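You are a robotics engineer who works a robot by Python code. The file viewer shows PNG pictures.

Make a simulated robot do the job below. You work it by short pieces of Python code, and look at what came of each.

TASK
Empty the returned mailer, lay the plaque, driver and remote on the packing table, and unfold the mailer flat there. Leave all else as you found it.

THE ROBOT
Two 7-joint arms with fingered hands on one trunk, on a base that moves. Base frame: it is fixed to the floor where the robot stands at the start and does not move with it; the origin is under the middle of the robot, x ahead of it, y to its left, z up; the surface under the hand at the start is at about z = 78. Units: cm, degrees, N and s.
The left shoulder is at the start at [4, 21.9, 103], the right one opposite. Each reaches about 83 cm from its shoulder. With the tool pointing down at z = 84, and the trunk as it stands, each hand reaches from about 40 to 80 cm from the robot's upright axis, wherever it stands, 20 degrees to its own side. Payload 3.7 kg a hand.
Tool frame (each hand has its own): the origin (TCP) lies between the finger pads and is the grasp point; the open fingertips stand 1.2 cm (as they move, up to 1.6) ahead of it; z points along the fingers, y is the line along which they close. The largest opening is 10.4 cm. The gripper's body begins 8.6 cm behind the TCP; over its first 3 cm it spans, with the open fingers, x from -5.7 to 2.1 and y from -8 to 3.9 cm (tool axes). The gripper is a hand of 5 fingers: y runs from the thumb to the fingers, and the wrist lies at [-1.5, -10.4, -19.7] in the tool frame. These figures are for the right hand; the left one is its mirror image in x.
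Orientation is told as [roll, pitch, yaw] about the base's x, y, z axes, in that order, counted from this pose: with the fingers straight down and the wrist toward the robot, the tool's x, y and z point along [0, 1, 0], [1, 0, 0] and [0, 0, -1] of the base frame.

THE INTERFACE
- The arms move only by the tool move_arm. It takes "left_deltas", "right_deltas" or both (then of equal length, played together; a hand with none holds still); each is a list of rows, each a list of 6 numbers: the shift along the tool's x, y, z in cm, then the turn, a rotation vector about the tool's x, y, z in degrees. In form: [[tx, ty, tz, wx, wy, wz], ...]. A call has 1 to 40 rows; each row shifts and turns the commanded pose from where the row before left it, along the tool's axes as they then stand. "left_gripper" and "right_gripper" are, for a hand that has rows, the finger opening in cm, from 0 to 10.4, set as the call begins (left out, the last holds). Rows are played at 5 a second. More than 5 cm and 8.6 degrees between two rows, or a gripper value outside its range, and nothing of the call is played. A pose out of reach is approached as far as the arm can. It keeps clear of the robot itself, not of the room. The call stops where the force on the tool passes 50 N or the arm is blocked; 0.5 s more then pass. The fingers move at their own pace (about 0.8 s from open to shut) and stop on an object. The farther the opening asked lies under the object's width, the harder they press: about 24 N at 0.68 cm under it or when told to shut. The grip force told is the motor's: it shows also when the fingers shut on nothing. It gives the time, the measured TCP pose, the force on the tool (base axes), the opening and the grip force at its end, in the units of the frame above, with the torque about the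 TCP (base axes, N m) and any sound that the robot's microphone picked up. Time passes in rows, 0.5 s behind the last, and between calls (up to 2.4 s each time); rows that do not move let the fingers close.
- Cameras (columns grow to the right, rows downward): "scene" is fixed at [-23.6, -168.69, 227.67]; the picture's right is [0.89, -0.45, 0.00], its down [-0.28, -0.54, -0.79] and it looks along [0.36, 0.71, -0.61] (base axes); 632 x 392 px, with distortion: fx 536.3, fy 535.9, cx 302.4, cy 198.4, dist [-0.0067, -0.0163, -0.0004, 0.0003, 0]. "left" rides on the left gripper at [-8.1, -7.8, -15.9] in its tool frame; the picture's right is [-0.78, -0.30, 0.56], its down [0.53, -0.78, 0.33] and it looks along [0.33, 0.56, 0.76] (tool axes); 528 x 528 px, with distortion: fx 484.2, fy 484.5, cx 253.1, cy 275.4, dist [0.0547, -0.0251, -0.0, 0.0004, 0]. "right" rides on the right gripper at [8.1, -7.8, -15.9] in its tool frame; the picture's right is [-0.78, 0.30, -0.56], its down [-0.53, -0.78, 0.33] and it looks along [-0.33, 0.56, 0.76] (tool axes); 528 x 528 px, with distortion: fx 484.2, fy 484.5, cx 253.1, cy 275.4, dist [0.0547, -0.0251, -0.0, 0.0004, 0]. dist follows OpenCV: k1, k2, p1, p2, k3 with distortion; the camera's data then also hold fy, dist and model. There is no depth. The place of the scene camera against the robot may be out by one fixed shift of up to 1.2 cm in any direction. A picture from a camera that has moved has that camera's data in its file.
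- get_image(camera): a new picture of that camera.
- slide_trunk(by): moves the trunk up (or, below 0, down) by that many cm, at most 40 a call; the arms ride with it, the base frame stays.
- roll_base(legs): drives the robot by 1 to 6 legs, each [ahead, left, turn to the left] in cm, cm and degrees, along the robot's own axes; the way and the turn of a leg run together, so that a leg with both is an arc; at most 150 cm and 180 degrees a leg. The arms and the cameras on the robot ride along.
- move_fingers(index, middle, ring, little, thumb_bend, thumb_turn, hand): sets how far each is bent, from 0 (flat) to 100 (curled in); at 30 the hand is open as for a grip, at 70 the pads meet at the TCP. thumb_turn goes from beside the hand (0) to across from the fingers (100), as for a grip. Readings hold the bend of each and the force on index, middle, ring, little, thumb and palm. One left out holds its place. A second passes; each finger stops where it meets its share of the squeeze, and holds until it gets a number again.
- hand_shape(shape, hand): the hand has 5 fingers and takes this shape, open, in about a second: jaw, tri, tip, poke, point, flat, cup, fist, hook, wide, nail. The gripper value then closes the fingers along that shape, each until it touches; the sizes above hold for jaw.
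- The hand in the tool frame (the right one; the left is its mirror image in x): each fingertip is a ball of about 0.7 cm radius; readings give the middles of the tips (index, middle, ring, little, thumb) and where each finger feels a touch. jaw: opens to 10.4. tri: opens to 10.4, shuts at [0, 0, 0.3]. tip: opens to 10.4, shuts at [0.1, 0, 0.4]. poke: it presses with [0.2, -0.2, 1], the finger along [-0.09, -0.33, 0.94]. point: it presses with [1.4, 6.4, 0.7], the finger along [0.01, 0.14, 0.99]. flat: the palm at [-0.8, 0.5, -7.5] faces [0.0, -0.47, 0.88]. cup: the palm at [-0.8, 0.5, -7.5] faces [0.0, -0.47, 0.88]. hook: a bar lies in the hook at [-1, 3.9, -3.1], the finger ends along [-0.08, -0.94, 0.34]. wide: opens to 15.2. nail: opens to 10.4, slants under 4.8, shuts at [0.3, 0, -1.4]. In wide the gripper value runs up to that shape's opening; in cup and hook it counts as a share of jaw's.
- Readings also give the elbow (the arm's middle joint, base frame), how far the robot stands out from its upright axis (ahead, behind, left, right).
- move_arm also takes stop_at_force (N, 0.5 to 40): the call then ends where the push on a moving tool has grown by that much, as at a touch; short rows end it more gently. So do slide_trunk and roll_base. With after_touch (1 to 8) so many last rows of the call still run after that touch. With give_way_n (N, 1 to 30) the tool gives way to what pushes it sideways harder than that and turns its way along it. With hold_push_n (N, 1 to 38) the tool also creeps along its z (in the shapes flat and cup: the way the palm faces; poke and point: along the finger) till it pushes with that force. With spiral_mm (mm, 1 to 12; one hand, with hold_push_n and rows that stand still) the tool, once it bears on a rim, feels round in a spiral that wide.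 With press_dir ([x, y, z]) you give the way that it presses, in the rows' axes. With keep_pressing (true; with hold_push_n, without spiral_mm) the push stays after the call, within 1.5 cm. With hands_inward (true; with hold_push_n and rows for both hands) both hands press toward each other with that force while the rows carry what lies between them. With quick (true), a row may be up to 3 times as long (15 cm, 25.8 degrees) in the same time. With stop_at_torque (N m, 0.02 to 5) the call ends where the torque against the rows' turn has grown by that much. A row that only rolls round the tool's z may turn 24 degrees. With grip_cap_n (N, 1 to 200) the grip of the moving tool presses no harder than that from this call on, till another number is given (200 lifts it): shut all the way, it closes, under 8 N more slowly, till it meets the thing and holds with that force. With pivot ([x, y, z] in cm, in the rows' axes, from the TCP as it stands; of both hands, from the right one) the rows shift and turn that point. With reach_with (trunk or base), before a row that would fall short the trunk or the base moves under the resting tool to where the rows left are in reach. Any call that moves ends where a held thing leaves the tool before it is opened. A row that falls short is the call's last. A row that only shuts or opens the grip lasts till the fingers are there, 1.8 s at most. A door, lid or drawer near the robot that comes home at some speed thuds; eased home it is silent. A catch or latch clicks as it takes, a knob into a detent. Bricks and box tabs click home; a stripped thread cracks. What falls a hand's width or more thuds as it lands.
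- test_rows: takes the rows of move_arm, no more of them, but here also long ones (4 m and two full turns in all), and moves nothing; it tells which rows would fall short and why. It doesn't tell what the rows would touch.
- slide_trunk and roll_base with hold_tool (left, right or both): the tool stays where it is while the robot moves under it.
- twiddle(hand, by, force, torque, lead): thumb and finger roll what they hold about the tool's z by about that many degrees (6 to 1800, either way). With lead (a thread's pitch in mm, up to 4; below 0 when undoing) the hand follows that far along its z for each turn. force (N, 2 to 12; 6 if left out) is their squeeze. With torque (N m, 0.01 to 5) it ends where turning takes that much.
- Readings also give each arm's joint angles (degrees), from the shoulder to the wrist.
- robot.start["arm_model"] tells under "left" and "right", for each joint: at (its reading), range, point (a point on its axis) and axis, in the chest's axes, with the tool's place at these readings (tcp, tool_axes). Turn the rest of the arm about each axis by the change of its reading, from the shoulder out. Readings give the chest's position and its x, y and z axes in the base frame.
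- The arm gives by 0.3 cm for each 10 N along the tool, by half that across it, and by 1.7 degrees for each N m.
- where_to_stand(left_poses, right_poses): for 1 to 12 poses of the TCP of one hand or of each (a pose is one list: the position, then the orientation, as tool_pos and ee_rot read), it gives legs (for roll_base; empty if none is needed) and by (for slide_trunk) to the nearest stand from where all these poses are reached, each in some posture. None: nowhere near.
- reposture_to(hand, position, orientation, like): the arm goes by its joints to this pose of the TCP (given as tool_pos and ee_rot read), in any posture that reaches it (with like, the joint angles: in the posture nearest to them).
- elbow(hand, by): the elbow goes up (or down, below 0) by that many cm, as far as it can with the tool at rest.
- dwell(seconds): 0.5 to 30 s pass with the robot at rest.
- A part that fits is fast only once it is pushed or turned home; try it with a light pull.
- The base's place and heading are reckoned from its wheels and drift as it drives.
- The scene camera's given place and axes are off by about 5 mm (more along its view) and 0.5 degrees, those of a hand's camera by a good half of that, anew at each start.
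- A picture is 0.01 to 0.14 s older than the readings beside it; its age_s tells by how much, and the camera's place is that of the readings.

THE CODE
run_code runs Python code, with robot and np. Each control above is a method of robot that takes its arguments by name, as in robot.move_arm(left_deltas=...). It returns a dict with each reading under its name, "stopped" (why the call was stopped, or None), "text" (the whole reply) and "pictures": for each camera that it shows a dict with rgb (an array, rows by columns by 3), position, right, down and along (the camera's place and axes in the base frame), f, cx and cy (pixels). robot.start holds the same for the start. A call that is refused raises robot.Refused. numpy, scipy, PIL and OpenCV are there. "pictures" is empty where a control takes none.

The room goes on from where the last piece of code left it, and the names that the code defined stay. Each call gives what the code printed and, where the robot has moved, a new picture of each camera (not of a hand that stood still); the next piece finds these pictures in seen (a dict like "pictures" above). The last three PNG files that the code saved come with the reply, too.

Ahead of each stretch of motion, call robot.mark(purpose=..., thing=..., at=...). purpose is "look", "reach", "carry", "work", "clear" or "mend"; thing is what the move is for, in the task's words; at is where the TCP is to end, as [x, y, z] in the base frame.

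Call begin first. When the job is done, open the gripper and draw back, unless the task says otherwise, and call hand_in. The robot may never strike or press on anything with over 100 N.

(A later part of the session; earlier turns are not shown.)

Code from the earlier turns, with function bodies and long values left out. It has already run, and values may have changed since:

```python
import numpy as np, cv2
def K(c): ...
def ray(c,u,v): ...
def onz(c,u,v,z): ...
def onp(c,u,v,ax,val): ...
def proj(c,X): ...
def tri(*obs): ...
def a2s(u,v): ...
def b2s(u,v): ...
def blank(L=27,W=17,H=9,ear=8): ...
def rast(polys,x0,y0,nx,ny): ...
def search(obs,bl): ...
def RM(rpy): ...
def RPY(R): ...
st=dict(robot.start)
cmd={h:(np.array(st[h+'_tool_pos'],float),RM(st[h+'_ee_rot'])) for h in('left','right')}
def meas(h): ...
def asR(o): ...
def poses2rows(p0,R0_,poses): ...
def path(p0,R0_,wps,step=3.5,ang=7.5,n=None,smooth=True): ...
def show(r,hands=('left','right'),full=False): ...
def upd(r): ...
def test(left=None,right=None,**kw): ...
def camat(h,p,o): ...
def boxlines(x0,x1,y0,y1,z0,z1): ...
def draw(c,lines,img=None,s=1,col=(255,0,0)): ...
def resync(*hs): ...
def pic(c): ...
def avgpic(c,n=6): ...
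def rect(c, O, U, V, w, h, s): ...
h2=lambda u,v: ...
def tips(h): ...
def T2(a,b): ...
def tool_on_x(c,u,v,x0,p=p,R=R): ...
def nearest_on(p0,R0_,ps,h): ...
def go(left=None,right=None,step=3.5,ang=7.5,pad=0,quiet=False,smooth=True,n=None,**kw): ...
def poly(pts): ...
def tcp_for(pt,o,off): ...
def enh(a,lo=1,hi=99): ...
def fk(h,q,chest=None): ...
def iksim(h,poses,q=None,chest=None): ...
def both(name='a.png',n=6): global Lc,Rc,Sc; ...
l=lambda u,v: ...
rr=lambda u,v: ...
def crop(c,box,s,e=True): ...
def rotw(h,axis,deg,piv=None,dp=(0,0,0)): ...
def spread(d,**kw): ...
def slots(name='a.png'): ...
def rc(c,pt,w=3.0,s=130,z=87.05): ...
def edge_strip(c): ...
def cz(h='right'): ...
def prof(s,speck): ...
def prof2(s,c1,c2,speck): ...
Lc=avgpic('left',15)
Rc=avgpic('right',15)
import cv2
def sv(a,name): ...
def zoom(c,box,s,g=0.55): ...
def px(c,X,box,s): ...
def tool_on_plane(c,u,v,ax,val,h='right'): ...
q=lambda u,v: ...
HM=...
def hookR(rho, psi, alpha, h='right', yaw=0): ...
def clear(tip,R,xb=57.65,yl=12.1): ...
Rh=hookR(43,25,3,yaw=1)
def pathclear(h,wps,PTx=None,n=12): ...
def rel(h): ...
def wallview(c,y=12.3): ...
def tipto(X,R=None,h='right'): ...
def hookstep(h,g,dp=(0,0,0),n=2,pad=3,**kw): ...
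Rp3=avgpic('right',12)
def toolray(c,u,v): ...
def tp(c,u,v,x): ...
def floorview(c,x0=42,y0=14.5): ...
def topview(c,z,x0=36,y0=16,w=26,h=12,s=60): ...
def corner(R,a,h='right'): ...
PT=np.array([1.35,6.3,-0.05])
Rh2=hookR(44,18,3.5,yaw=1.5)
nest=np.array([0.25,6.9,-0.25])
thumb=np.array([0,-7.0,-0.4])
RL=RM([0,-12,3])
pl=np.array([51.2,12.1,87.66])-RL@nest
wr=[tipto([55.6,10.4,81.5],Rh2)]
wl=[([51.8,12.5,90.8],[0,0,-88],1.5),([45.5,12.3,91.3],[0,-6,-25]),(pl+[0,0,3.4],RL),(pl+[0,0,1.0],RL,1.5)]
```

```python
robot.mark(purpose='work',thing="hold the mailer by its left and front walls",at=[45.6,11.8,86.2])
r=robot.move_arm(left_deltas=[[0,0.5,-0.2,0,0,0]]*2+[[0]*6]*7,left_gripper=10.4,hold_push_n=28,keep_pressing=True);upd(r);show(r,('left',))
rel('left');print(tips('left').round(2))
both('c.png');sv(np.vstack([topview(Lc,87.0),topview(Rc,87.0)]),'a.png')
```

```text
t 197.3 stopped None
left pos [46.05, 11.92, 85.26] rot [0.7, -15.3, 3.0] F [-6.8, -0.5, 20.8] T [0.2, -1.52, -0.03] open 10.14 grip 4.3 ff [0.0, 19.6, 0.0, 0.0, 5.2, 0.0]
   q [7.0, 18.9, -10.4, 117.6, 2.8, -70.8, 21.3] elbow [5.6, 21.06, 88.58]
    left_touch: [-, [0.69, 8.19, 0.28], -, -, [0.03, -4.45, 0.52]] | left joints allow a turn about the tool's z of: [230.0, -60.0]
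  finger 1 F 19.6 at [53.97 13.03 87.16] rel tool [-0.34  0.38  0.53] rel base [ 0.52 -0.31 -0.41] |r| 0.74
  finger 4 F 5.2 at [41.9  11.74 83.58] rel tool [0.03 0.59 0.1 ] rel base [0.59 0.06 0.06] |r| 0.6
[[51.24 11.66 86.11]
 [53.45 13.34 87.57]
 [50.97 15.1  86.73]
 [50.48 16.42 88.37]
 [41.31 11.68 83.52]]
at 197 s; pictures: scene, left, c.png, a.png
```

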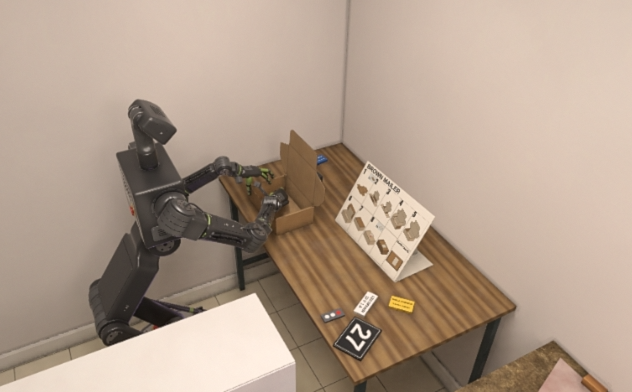

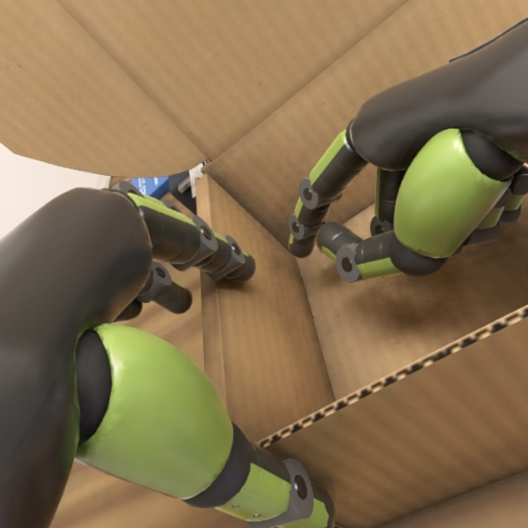

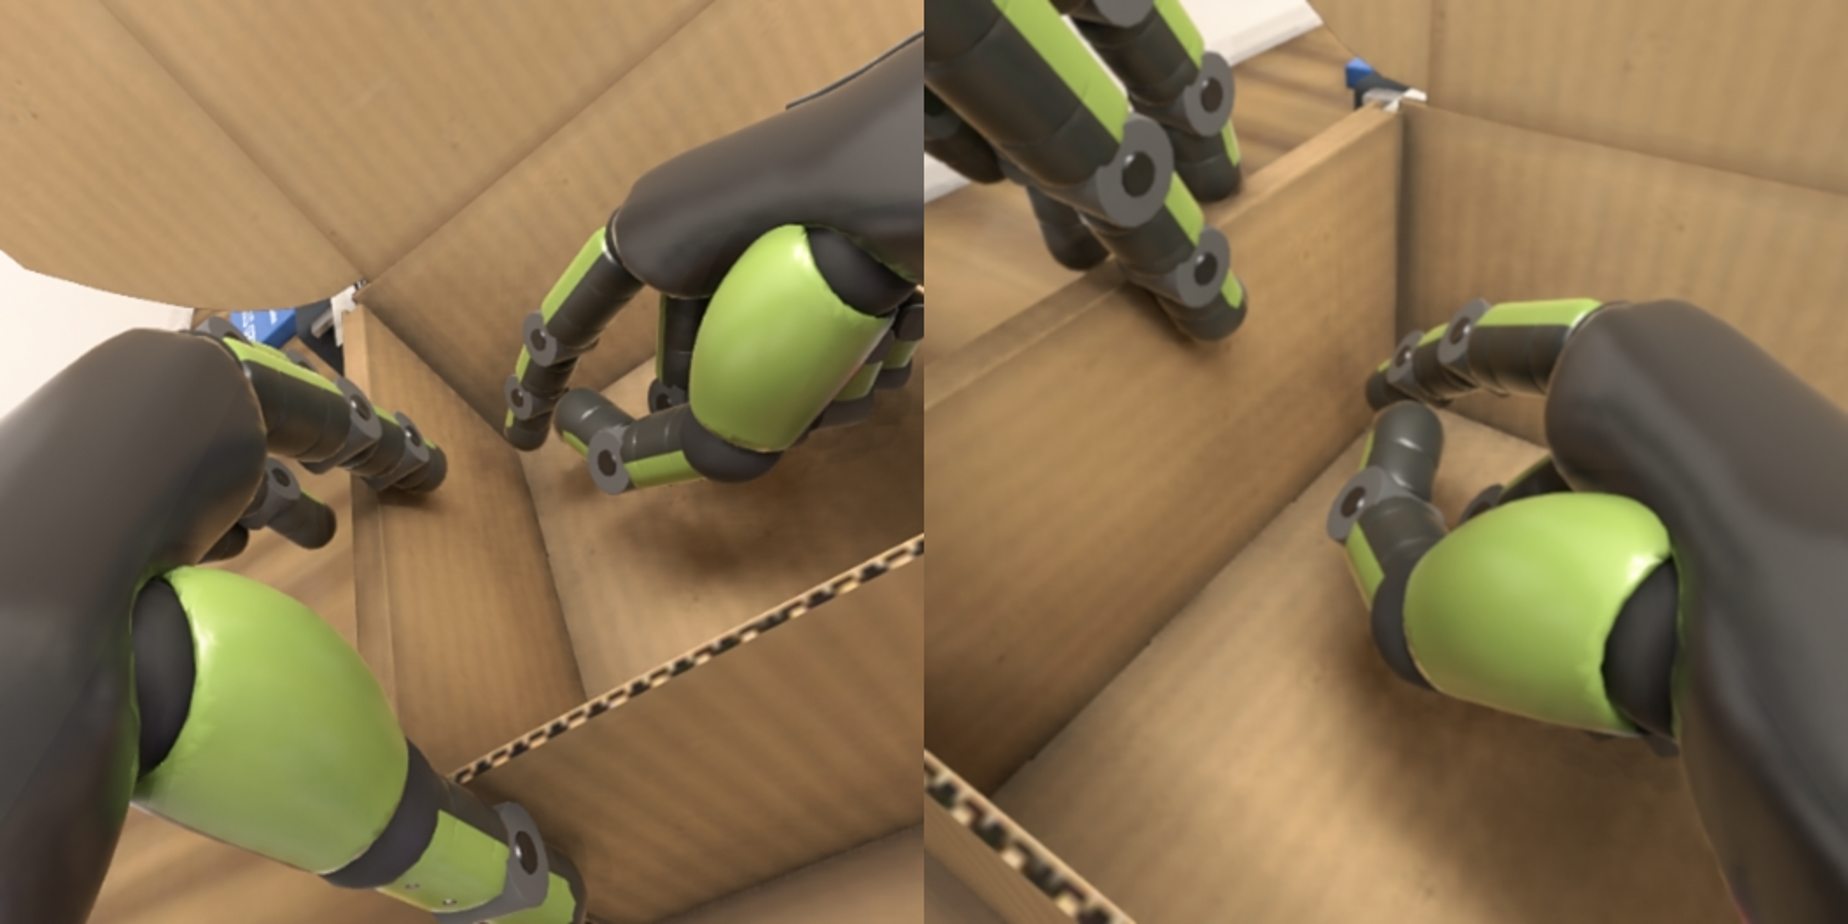

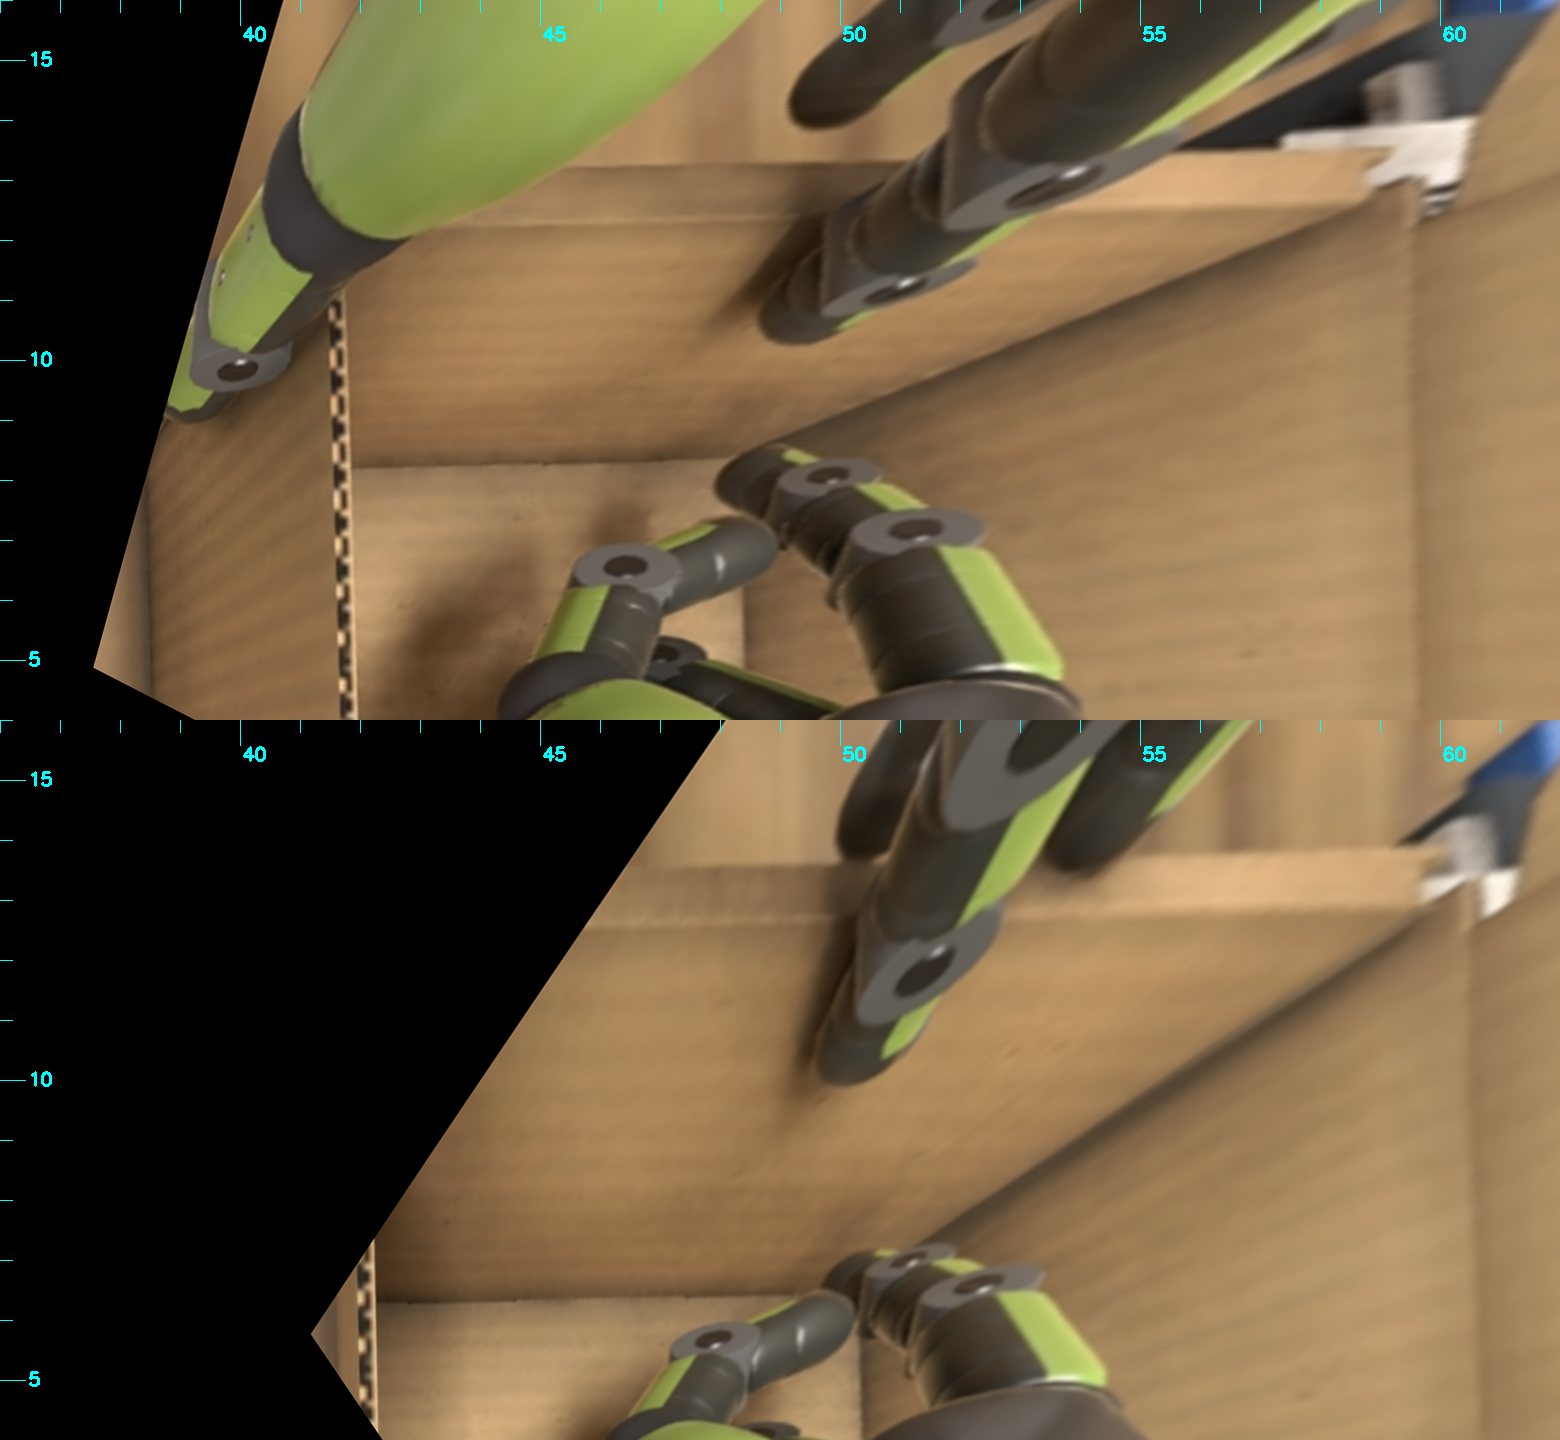

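```python
print(st['right_fingertips'][0],cmd['right'][0].round(2),st['right_tool_pos'])
robot.mark(purpose='mend',thing="hook the mailer's left inner wall again, lower",at=[53.3,8.9,79.3])
p0,R0_=cmd['right'];t0=tips('right')[0]
w1=(p0+np.array([58.75,10.85,81.2])-t0,R0_,1.2);w2=(p0+np.array([58.85,11.8,81.15])-t0,R0_,0.4)
r=go(right=[w1,w2],smooth=False,pad=2)
rel('right');print(tips('right').round(2)[0],st['right_fingertips'][0], st['left_force'],st['left_finger forces'],st['right_mean force'])
both('c.png')
```

```text
[1.38, 6.28, -0.02] [50.11  7.59 79.63] [50.2, 7.53, 79.66]
t 199.0 stopped stopped in row 7 (left hand): the held thing left the tool; the commanded pose is now the measured one
right pos [53.13, 8.65, 79.26] rot [40.2, -9.1, 17.7] F [0.2, 0.1, -0.6] T [0.01, 0.02, 0.01] open 9.56 grip 0.1 ff [0.3, 0.0, 0.0, 0.1, 0.0, 0.0]
   q [57.1, -4.9, -83.8, 42.0, 78.9, -13.1, 27.7] elbow [26.59, -28.54, 101.38]
    left_touch: [-, [0.69, 8.13, 0.26], -, -, -] | right joints allow a turn about the tool's z of: [0.0, 0.0] | stopped in row 7 (left hand): the held thing left the tool; the commanded pose is now the measured one
[58.45 11.5  81.08] [1.39, 6.15, 0.05] [-5.4, -0.9, 26.2] [0.1, 26.1, 0.0, 0.0, 0.1, 0.1] [0.1, 0.01, 0.05]
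at 199 s; pictures: scene, right, left, c.png
```

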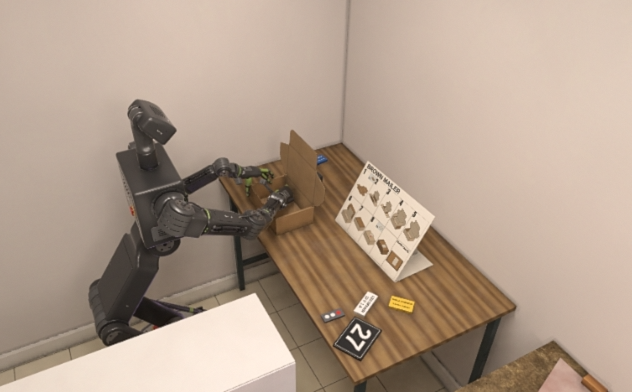

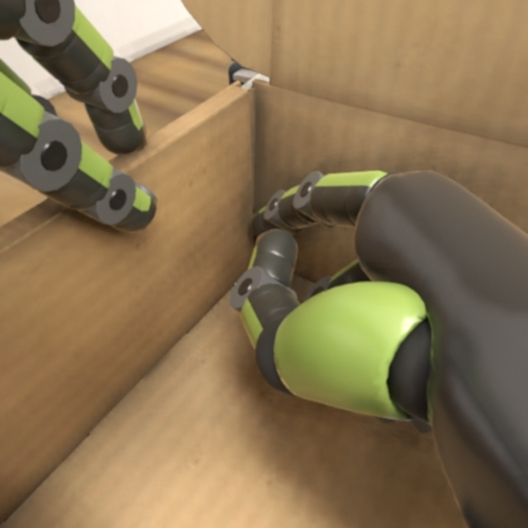

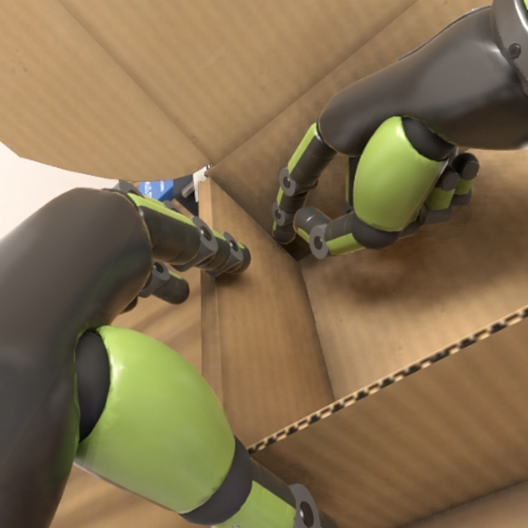

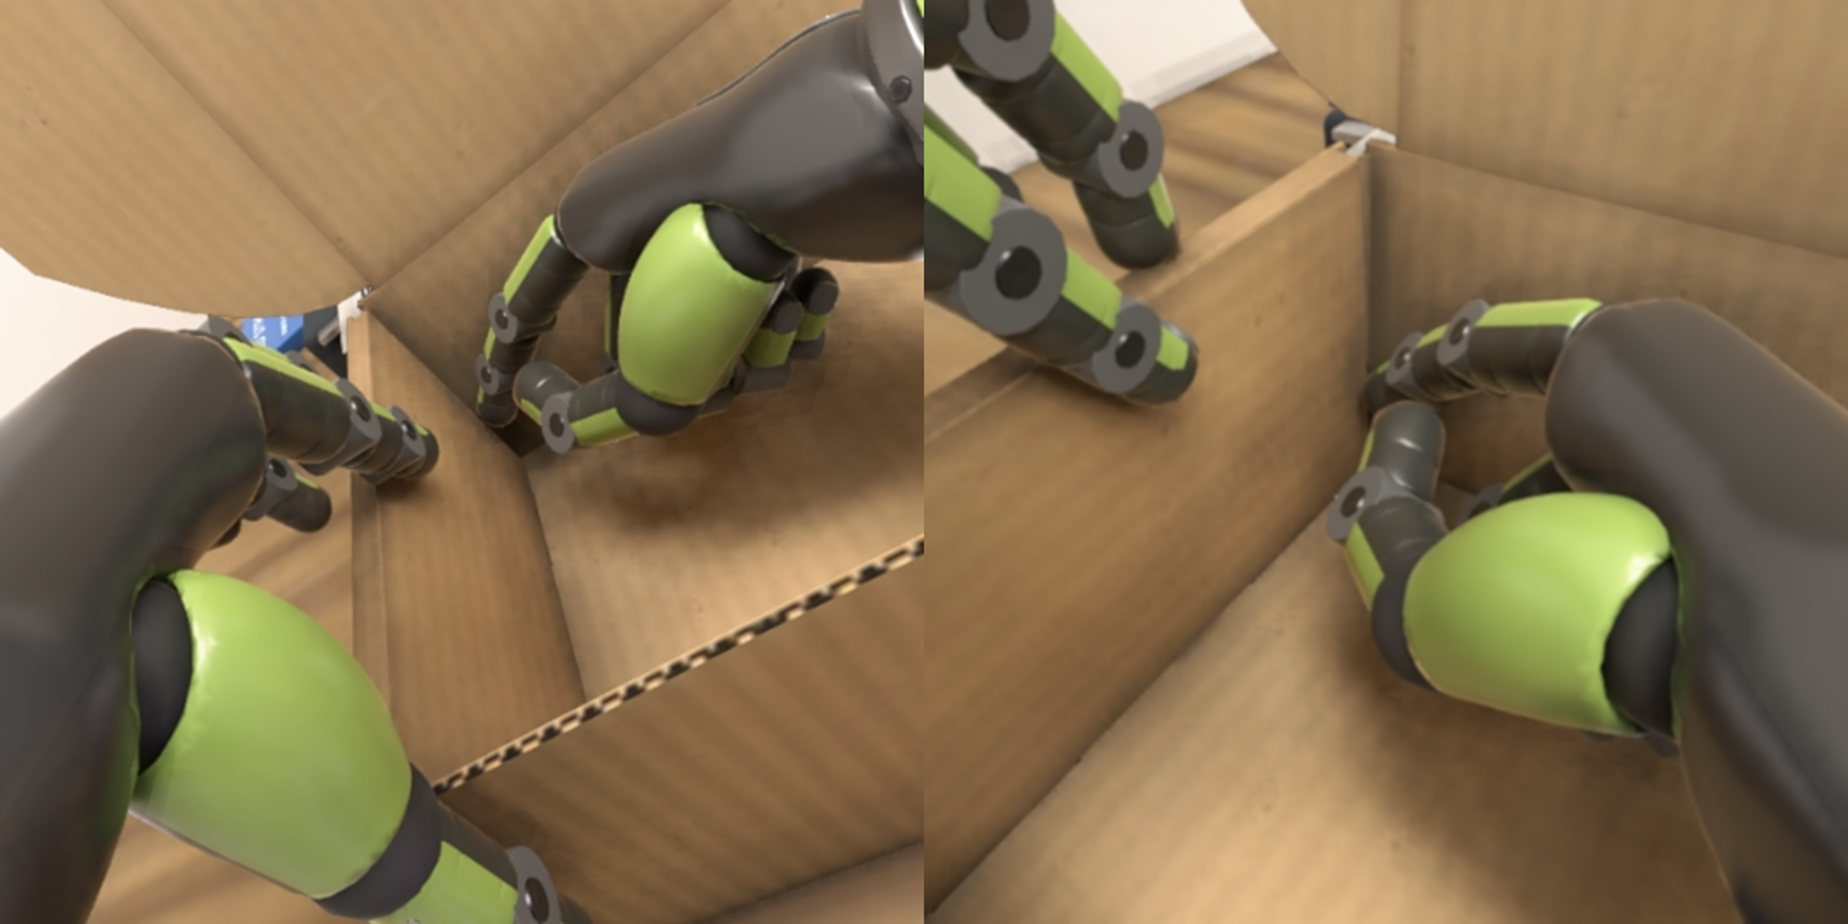

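```python
print(st['text'])
print(tips('left').round(2))
sv(np.vstack([topview(Lc,87.0),topview(Rc,87.0)]),'a.png')
```

```text
t: 199.0
left_tool_pos: [46.24, 11.92, 85.0]
left_ee_rot: [0.7, -17.0, 3.1]
left_force: [-5.4, -0.9, 26.2]
left_still pressing with: 28
left_ft_torque: [0.3, -2.11, -0.01]
left_opening: 10.77
left_grip_force: 0.2
left_shape: wide
left_bend: [31.0, 20.0, 31.0, 31.0, 30.0, 97.0]
left_finger forces: [0.1, 26.1, 0.0, 0.0, 0.1, 0.1]
left_fingertips: [[-0.51, 5.7, 0.44], [1.14, 7.55, -0.3], [2.79, 5.93, -0.03], [4.3, 5.69, -1.92], [0.08, -6.04, 0.06]]
left_touch: [-, [0.69, 8.13, 0.26], -, -, -]
left_joint angles: [6.3, 18.7, -10.5, 117.2, 1.7, -68.4, 21.6]
left_elbow: [5.19, 20.8, 88.49]
right_tool_pos: [53.13, 8.65, 79.26]
right_ee_rot: [40.2, -9.1, 17.7]
right_force: [0.2, 0.1, -0.6]
right_ft_torque: [0.01, 0.02, 0.01]
right_opening: 9.56
right_grip_force: 0.1
right_shape: point
right_bend: [29.0, 100.0, 100.0, 100.0, 98.0, 87.0]
right_finger forces: [0.3, 0.0, 0.0, 0.1, 0.0, 0.0]
right_fingertips: [[1.39, 6.15, 0.05], [-0.88, -0.71, -5.77], [-2.48, -1.07, -6.33], [-3.76, -1.01, -6.77], [1.81, 3.11, -2.71]]
right_joint angles: [57.1, -4.9, -83.8, 42.0, 78.9, -13.1, 27.7]
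right_elbow: [26.59, -28.54, 101.38]
right joints allow a turn about the tool's z of: [0.0, 0.0]
trunk travel left (down, up): [-42.1, 5.1]
robot x, y, heading: [-3.69, -11.25, -0.2]
stands out: [63.7, 33.1, 38.2, 27.8]
chest position: [-4.28, -10.98, 118.43]
chest axes: [[1.0, -0.0021, 0.0022], [0.0021, 1.0, 0.0001], [-0.0022, -0.0001, 1.0]]
stopped in row 7 (left hand): the held thing left the tool; the commanded pose is now the measured one
[[51.84 11.72 86.24]
 [53.3  13.44 87.51]
 [51.73 15.01 86.8 ]
 [50.87 16.45 88.55]
 [40.49 11.69 83.18]]
at 199 s; pictures: a.png
```

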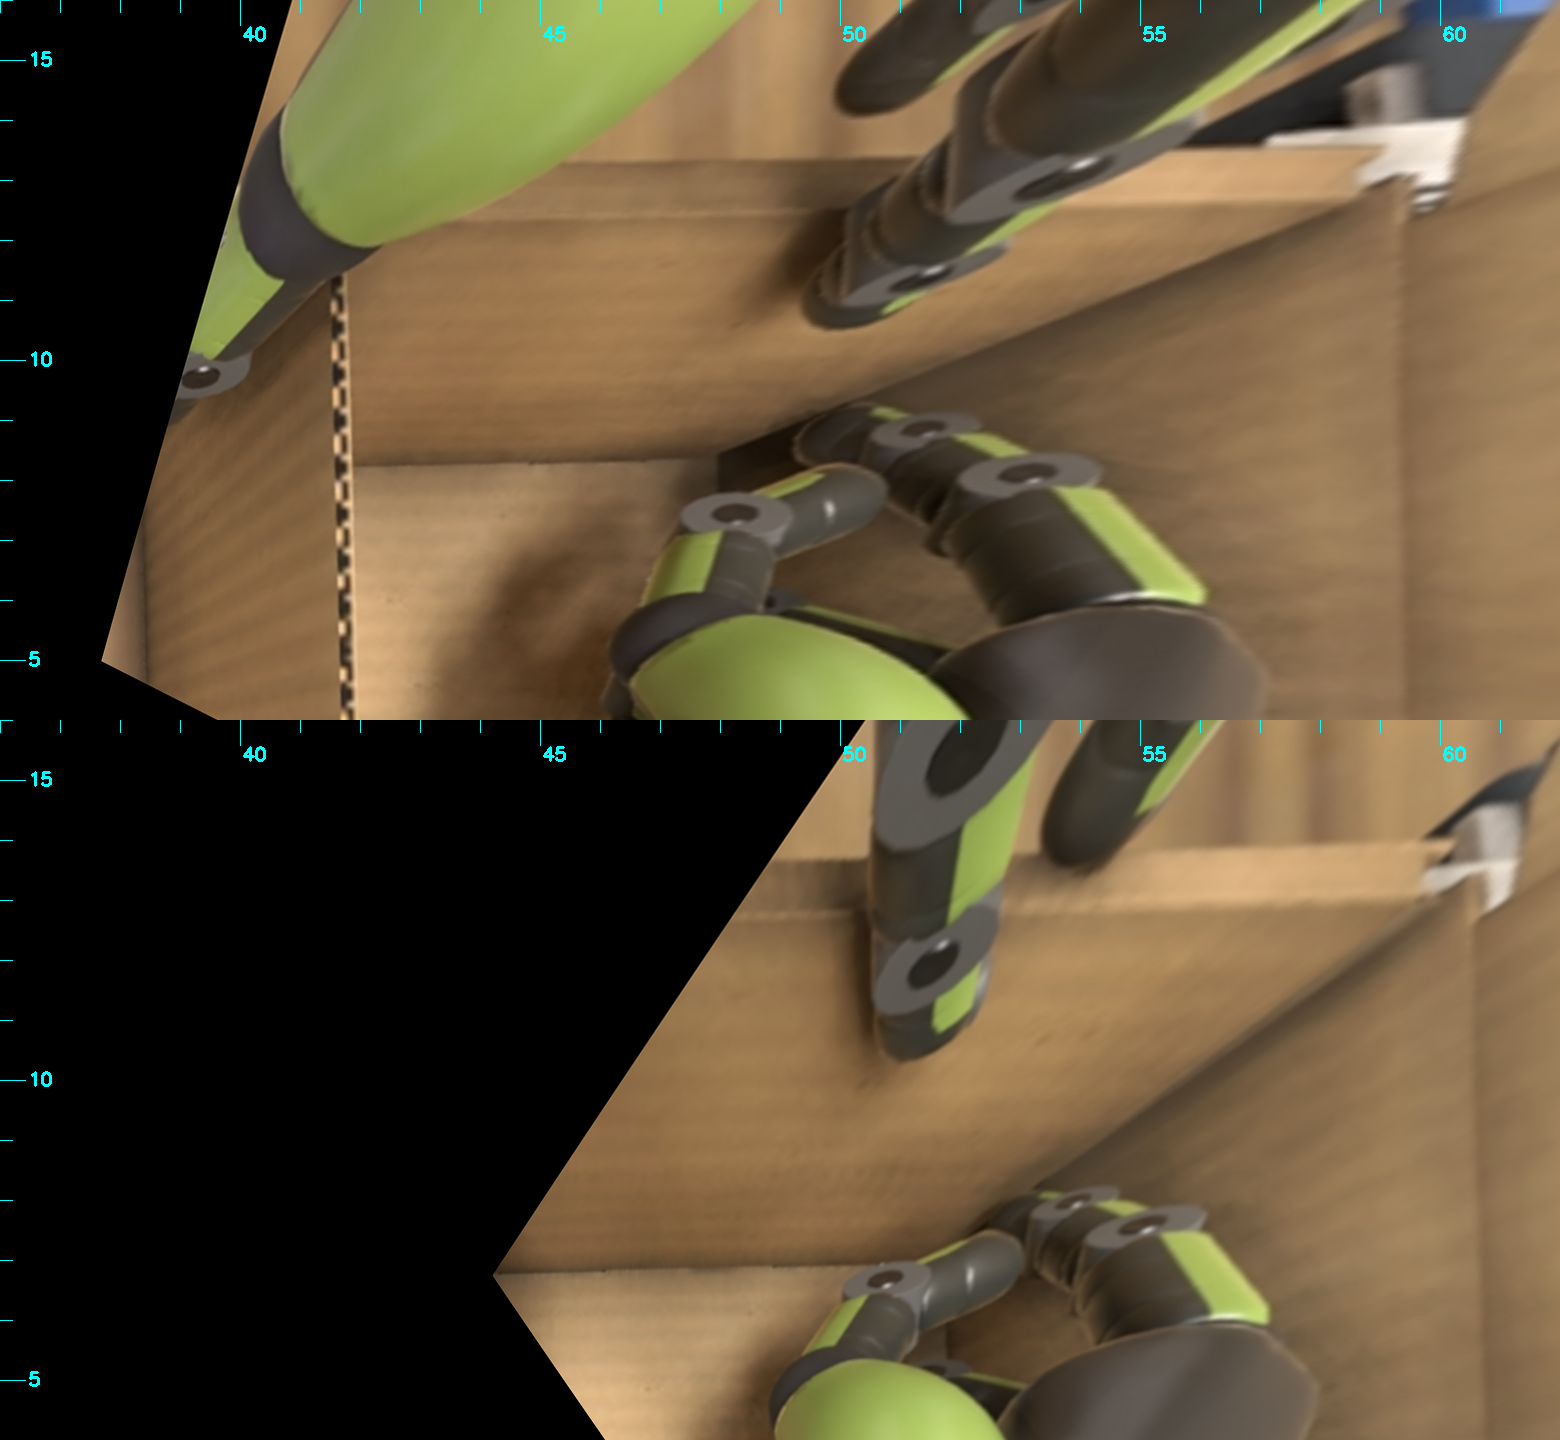

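```python
r=robot.move_fingers(hand='left',index=25,thumb_bend=40);upd(r);print(r['left_force'],r['left_finger forces'],r['left_bend'],tips('left').round(2).tolist(),r.get('left_still pressing with'))
if r['left_finger forces'][4]<1:
    r=robot.move_fingers(hand='left',thumb_bend=40);upd(r);print(r['left_force'],r['left_finger forces'],r['left_bend'],tips('left').round(2).tolist(),r.get('left_still pressing with'))
rel('left');print(st['right_force'],tips('right')[0].round(2))
```

```text
[-7.3, 0.6, 27.2] [0.0, 27.6, 0.0, 0.0, 6.9, 0.1] [25.0, 20.0, 31.0, 31.0, 39.0, 97.0] [[52.32, 11.58, 87.02], [53.24, 13.49, 87.5], [51.63, 15.0, 86.85], [50.77, 16.44, 88.62], [41.31, 11.54, 83.37]] None
  finger 1 F 27.6 at [54.   13.09 86.98] rel tool [-0.45  0.55  0.71] rel base [ 0.76 -0.4  -0.53] |r| 1.0
  finger 4 F 6.9 at [41.88 11.53 83.44] rel tool [-0.04  0.57  0.1 ] rel base [ 0.58 -0.01  0.07] |r| 0.58
[0.0, -0.1, -0.1] [58.53 11.45 81.22]
at 200 s; pictures: scene, left
```

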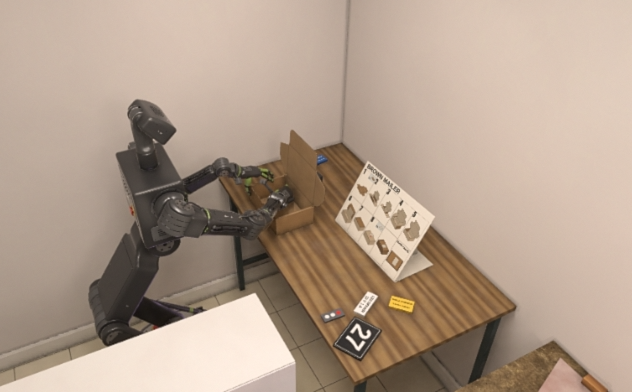

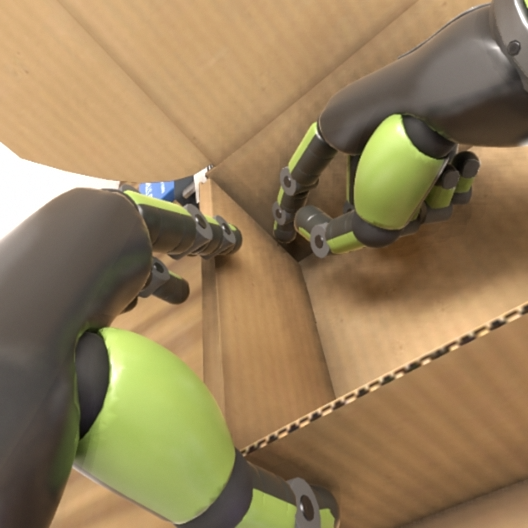

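```python
resync('right');p0,R0_=cmd['right']
r=go(right=[(p0+[0.45,0.1,-0.08],R0_,0.3),(p0+[0.5,0.6,-0.1],R0_,0.25)],smooth=False,pad=2)
rel('right');print(tips('right').round(2)[0],st['right_fingertips'][0], st['left_force'],st['left_finger forces'],st['right_mean force'])
```

```text
t 201.8 stopped None
right pos [53.51, 8.98, 79.26] rot [40.2, -9.5, 17.7] F [-5.9, -1.5, 0.5] T [0.03, -0.13, 0.05] open 9.56 grip 0.1 ff [6.6, 0.1, 0.0, 0.0, 0.1, 0.0]
   q [56.7, -6.9, -81.6, 38.4, 84.8, -13.6, 19.2] elbow [26.04, -27.33, 101.29]
    left_touch: [-, [0.72, 8.2, 0.37], -, -, [-0.27, -4.46, 0.39]] | right_touch: [[1.03, 6.62, -0.04], -, -, -, -] | right joints allow a turn about the tool's z of: [0.0, 0.0]
  finger 0 F 6.6 at [59.39 11.66 81.04] rel tool [-0.39  0.69 -0.15] rel base [ 0.79 -0.16 -0.02] |r| 0.81
[58.6  11.82 81.06] [1.42, 5.93, 0.11] [-3.5, 0.4, 25.8] [0.1, 26.4, 0.1, 0.1, 6.2, 0.0] [-5.72, -2.48, 1.09]
at 202 s; pictures: scene, right
```

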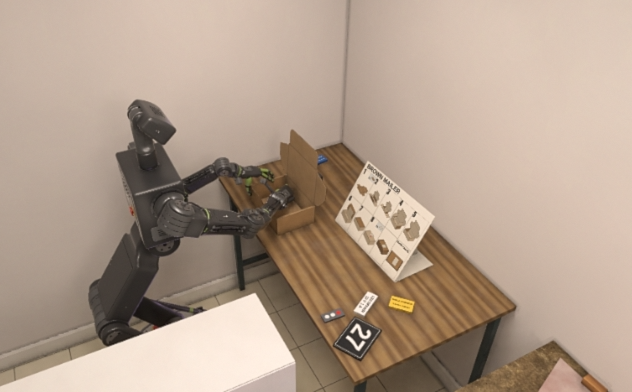

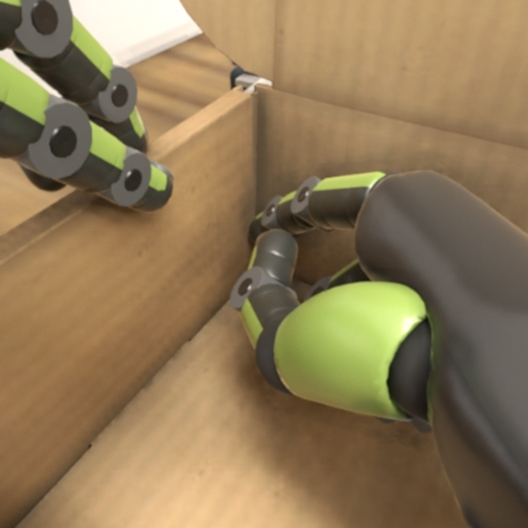

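```python
p0,R0_=cmd['right']
r=go(right=[(p0+[-0.2,0.5,0],R0_,0.2)],smooth=False,pad=2)
rel('right');print(tips('right').round(2)[0],st['right_fingertips'][0], st['left_force'],st['left_finger forces'],st['right_mean force'])
Rq0=avgpic('right',16)
```

```text
t 203.3 stopped None
right pos [53.65, 9.4, 79.34] rot [40.4, -9.5, 17.2] F [-4.0, -6.4, 1.0] T [0.15, -0.17, -0.23] open 0.0 grip 0.0 ff [9.3, 0.1, 0.0, 0.1, 0.0, 0.1]
   q [56.7, -7.9, -81.8, 37.2, 84.2, -13.1, 20.1] elbow [26.12, -26.79, 101.45]
    left_touch: [-, [0.99, 7.88, 0.33], -, -, [-0.29, -4.11, 0.49]] | right_touch: [[1.47, 6.84, 0.36], -, -, -, -] | right joints allow a turn about the tool's z of: [0.0, 0.0]
  finger 0 F 9.3 at [59.59 12.65 81.14] rel tool [0.2  0.43 0.43] rel base [ 0.31  0.55 -0.12] |r| 0.64
[59.28 12.11 81.26] [1.27, 6.41, -0.07] [0.5, 1.6, 23.9] [0.0, 25.0, 0.1, 0.1, 0.6, 0.0] [-5.59, -6.59, 1.81]
at 203 s; pictures: scene, right
```

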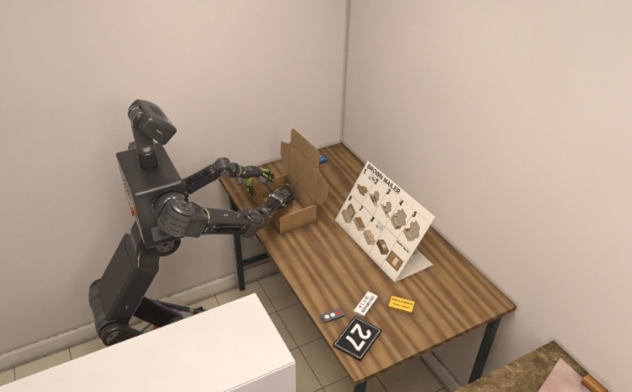

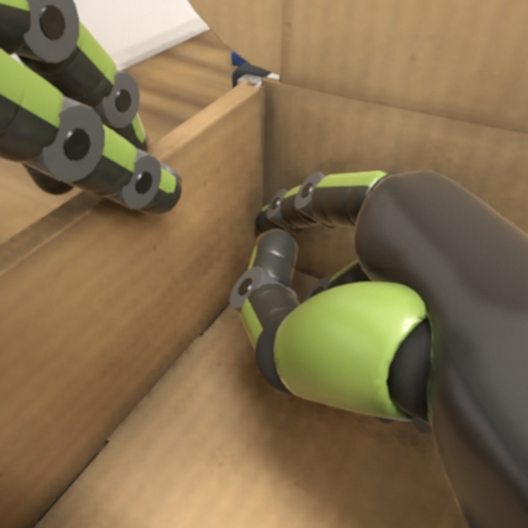

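```python
robot.mark(purpose='work',thing="pull the mailer's left inner wall out of its slots",at=[52.3,7.5,79.5])
r=hookstep('right',2,(-0.85,-0.02,-0.03),n=4,pad=2);print(st['left_finger forces'])
```

```text
t 205.0 None F [4.6, -2.2, -0.8] mean [4.2, -2.86, -0.42] T [0.03, 0.16, -0.33] other [-3.2, 1.2, 25.4] tip [59.12 12.13 81.22] [1.33, 6.86, -0.22] q [57.5, -6.5, -83.2, 40.0, 81.8, -15.2, 25.0]
  finger 0 F 7.2 at [59.37 12.69 81.36] rel tool [0.4  0.42 0.23] rel base [0.25 0.56 0.14] |r| 0.62
[0.1, 26.4, 0.0, 0.1, 2.4, 0.1]
at 205 s; pictures: scene, right
```

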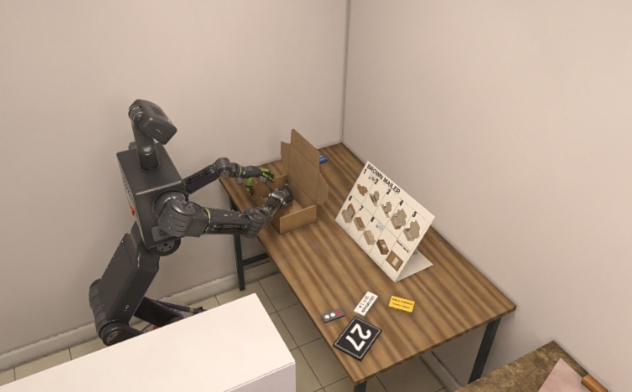

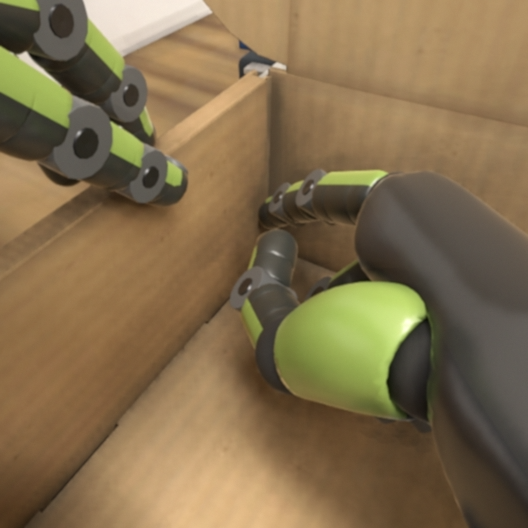

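```python
r=hookstep('right',5,(-0.45,0.2,-0.02),n=4,pad=2);print(st['left_finger forces'],tips('left')[[0,1,4]].round(2))
```

```text
t 206.8 None F [10.9, -1.4, 1.6] mean [14.29, -1.4, -0.01] T [0.08, 0.07, -0.61] other [-8.7, 2.2, 8.5] tip [58.11 12.12 81.12] [1.46, 6.32, -0.07] q [58.3, -6.5, -81.0, 39.6, 87.3, -21.0, 18.9]
  finger 0 F 13.8 at [58.52 12.95 81.13] rel tool [0.45 0.67 0.44] rel base [0.41 0.82 0.  ] |r| 0.92
[2.5, 7.3, 0.1, 0.0, 10.0, 0.1] [[52.24 11.65 85.15]
 [50.98 13.82 84.4 ]
 [41.01 11.23 82.05]]
at 207 s; pictures: scene, right, left
```

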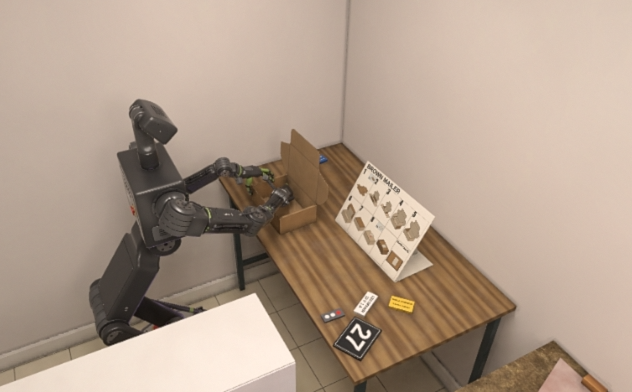

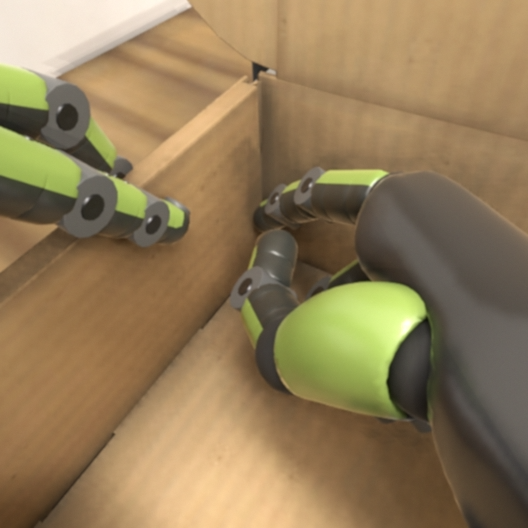

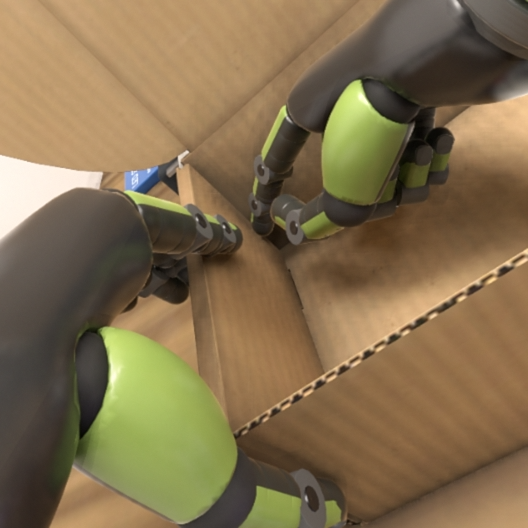

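```python
rel('left');print(st['left_tool_pos'],st['left_ee_rot'],st['left_fingertips'],st['left_bend'],st['left_ft_torque'])
both('c.png')
```

```text
finger 0 F 2.5 at [51.   12.15 86.57] rel tool [ 0.6  -0.83 -1.66] rel base [-1.24  0.5   1.42] |r| 1.95
  finger 1 F 7.3 at [51.28 13.33 86.48] rel tool [-0.47  0.76 -1.96] rel base [ 0.3  -0.49  2.08] |r| 2.15
  finger 4 F 10.0 at [41.51 11.4  82.12] rel tool [0.14 0.51 0.06] rel base [0.5  0.17 0.07] |r| 0.53
[45.81, 12.07, 83.64] [1.0, -14.0, 3.5] [[-0.81, 6.57, 0.07], [1.42, 5.3, 0.56], [2.79, 5.93, -0.03], [4.3, 5.69, -1.92], [-0.55, -5.08, 0.36]] [25.0, 35.0, 30.0, 30.0, 41.0, 95.0] [-0.17, 0.07, 0.27]
at 207 s; pictures: c.png
```

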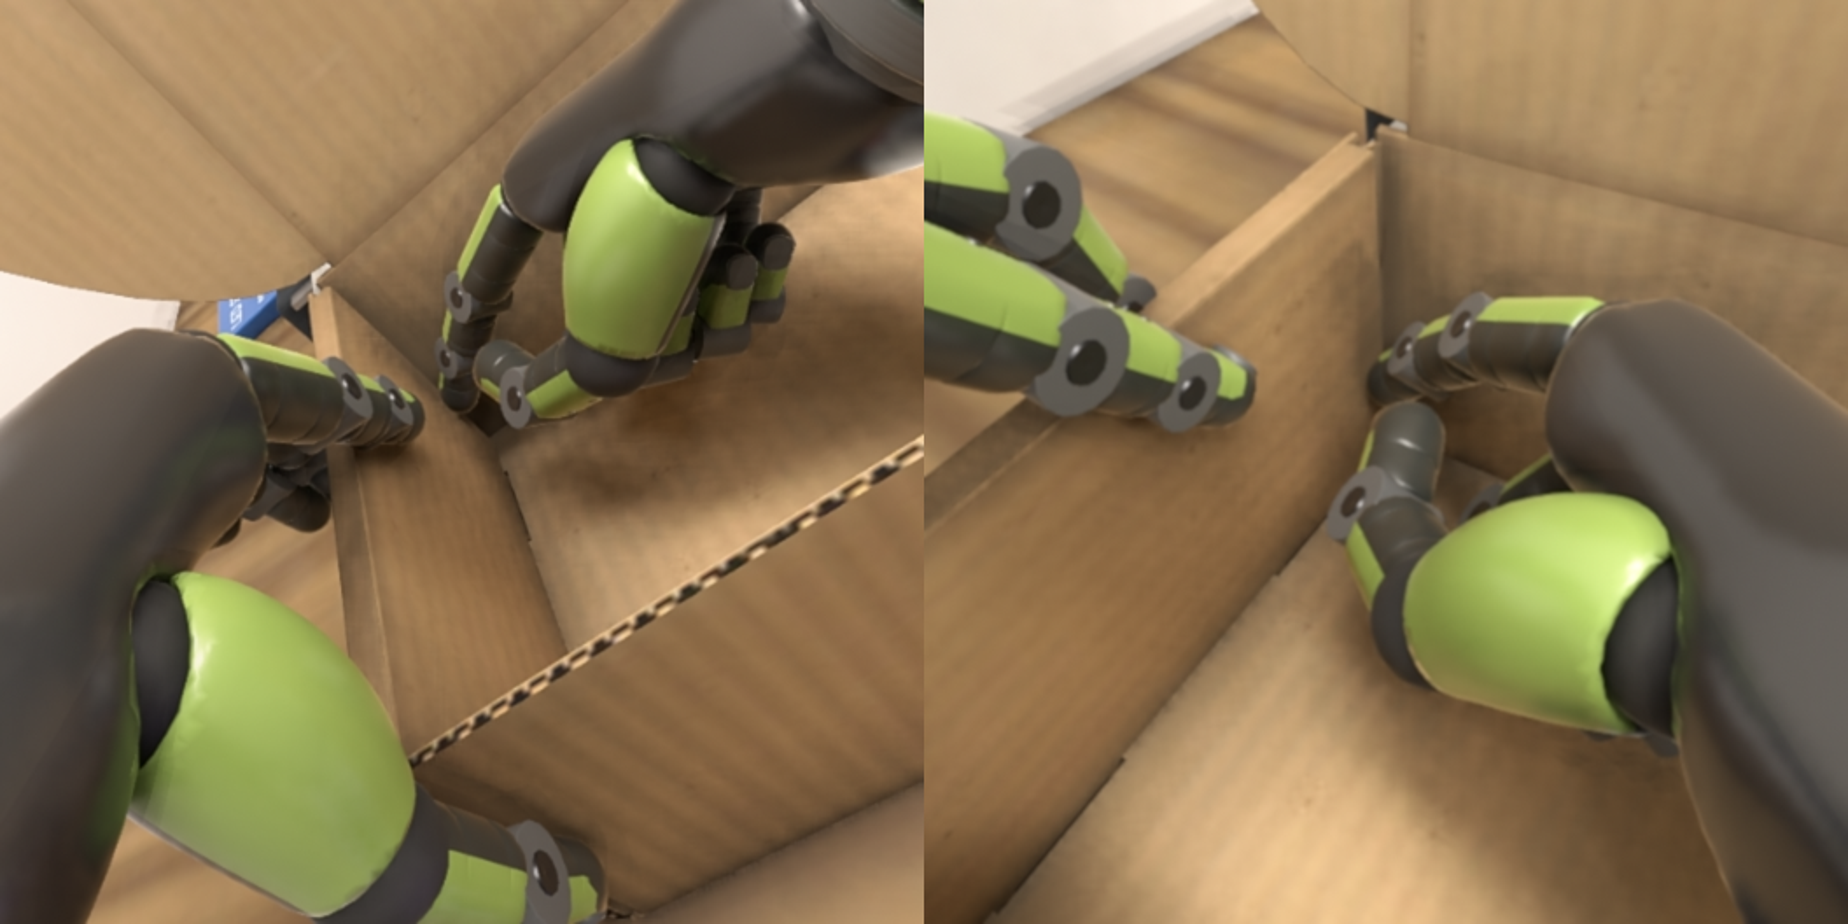

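```python
resync('left')
def step2(h,g,dp,lrot,ldp,n=3,pad=2):
    o='left' if h=='right' else 'right';p0,R0_=cmd[h];sx=1 if h=='right' else -1
    piv=p0+R0_@np.array([1.3*sx,4.6,-6])
    w=rotw(h,R0_[:,0],g,piv,dp) if g else (p0+np.array(dp,float),R0_)
    w2=rotw(o,[0,0,1],lrot,None,ldp) if lrot else (cmd[o][0]+np.array(ldp,float),cmd[o][1])
    r=go(**{h:[w],o:[w2]},n=n,pad=pad,quiet=True)
    print('t',r['t'],r['stopped'],'F',r[h+'_force'],'mean',r.get(h+'_mean force'),'other',r[o+'_force'],r.get(o+'_mean force'),'tip',tips(h)[0].round(2),r[h+'_fingertips'][0],'q',r[h+'_joint angles'])
    rel(h);print(' other:',r[o+'_tool_pos'],r[o+'_ee_rot']);rel(o)
    known=('t:','left_','right_','trunk travel','robot x','stands out','chest ','left joints','right joints')
    ex=[l for l in r['text'].split('\n') if not l.startswith(known)]
    if ex: print('  TEXT',ex)
    return r
r=step2('right',1.5,(-0.55,-0.1,0),2.5,(0.25,0.15,0))
```

```text
t 208.5 None F [19.3, 4.1, 1.3] mean [18.67, 3.45, 0.34] other [-18.1, -3.4, 12.8] [-17.7, -3.5, 12.13] tip [57.84 12.4  81.15] [1.43, 6.53, -0.05] q [58.9, -5.8, -81.6, 41.1, 86.6, -22.5, 20.8]
  finger 0 F 20.4 at [58.09 13.16 81.07] rel tool [0.4  0.51 0.47] rel base [ 0.26  0.75 -0.08] |r| 0.8
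 other: [45.78, 11.94, 83.58] [0.4, -12.1, 5.4]
  finger 0 F 10.4 at [51.   12.27 86.48] rel tool [ 0.58 -0.91 -1.77] rel base [-1.31  0.45  1.54] |r| 2.07
  finger 1 F 9.6 at [50.68 13.19 86.47] rel tool [-0.59  1.22 -2.39] rel base [ 0.75 -0.54  2.59] |r| 2.75
  finger 4 F 11.5 at [41.16 11.25 82.12] rel tool [-0.08  0.49  0.16] rel base [ 0.52 -0.03 -0.05] |r| 0.52
at 208 s; pictures: scene, right
```

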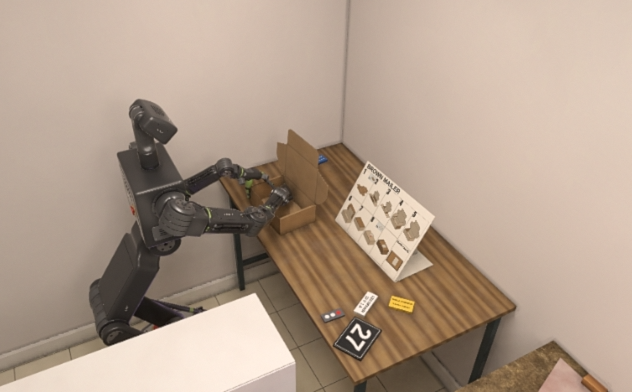

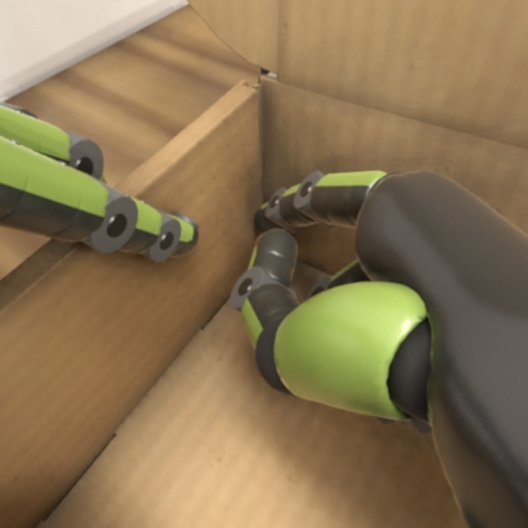

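```python
r=step2('right',1,(-0.65,-0.3,0),1.0,(0.3,0.05,0))
Rq1=avgpic('right',12);Lq1=avgpic('left',12)
```

```text
t 210.0 None F [24.7, 5.2, -1.8] mean [25.07, 6.44, -1.64] other [-28.7, -4.5, 13.7] [-27.15, -4.58, 13.04] tip [57.79 11.78 81.09] [1.35, 6.96, -0.19] q [59.2, -4.2, -82.5, 43.8, 85.3, -23.5, 23.8]
  finger 0 F 25.8 at [57.97 12.55 81.05] rel tool [0.46 0.45 0.46] rel base [ 0.18  0.77 -0.05] |r| 0.79
 other: [45.71, 11.75, 83.37] [0.6, -10.8, 5.6]
  finger 0 F 10.2 at [51.11 11.85 86.15] rel tool [ 0.55 -0.99 -1.55] rel base [-1.31  0.41  1.34] |r| 1.92
  finger 1 F 5.2 at [50.66 12.76 86.43] rel tool [-0.82  1.07 -2.7 ] rel base [ 0.63 -0.79  2.84] |r| 3.02
  finger 4 F 29.2 at [41.06 11.12 82.25] rel tool [ 0.    0.54 -0.07] rel base [0.51 0.05 0.17] |r| 0.54
at 210 s; pictures: scene, right
```

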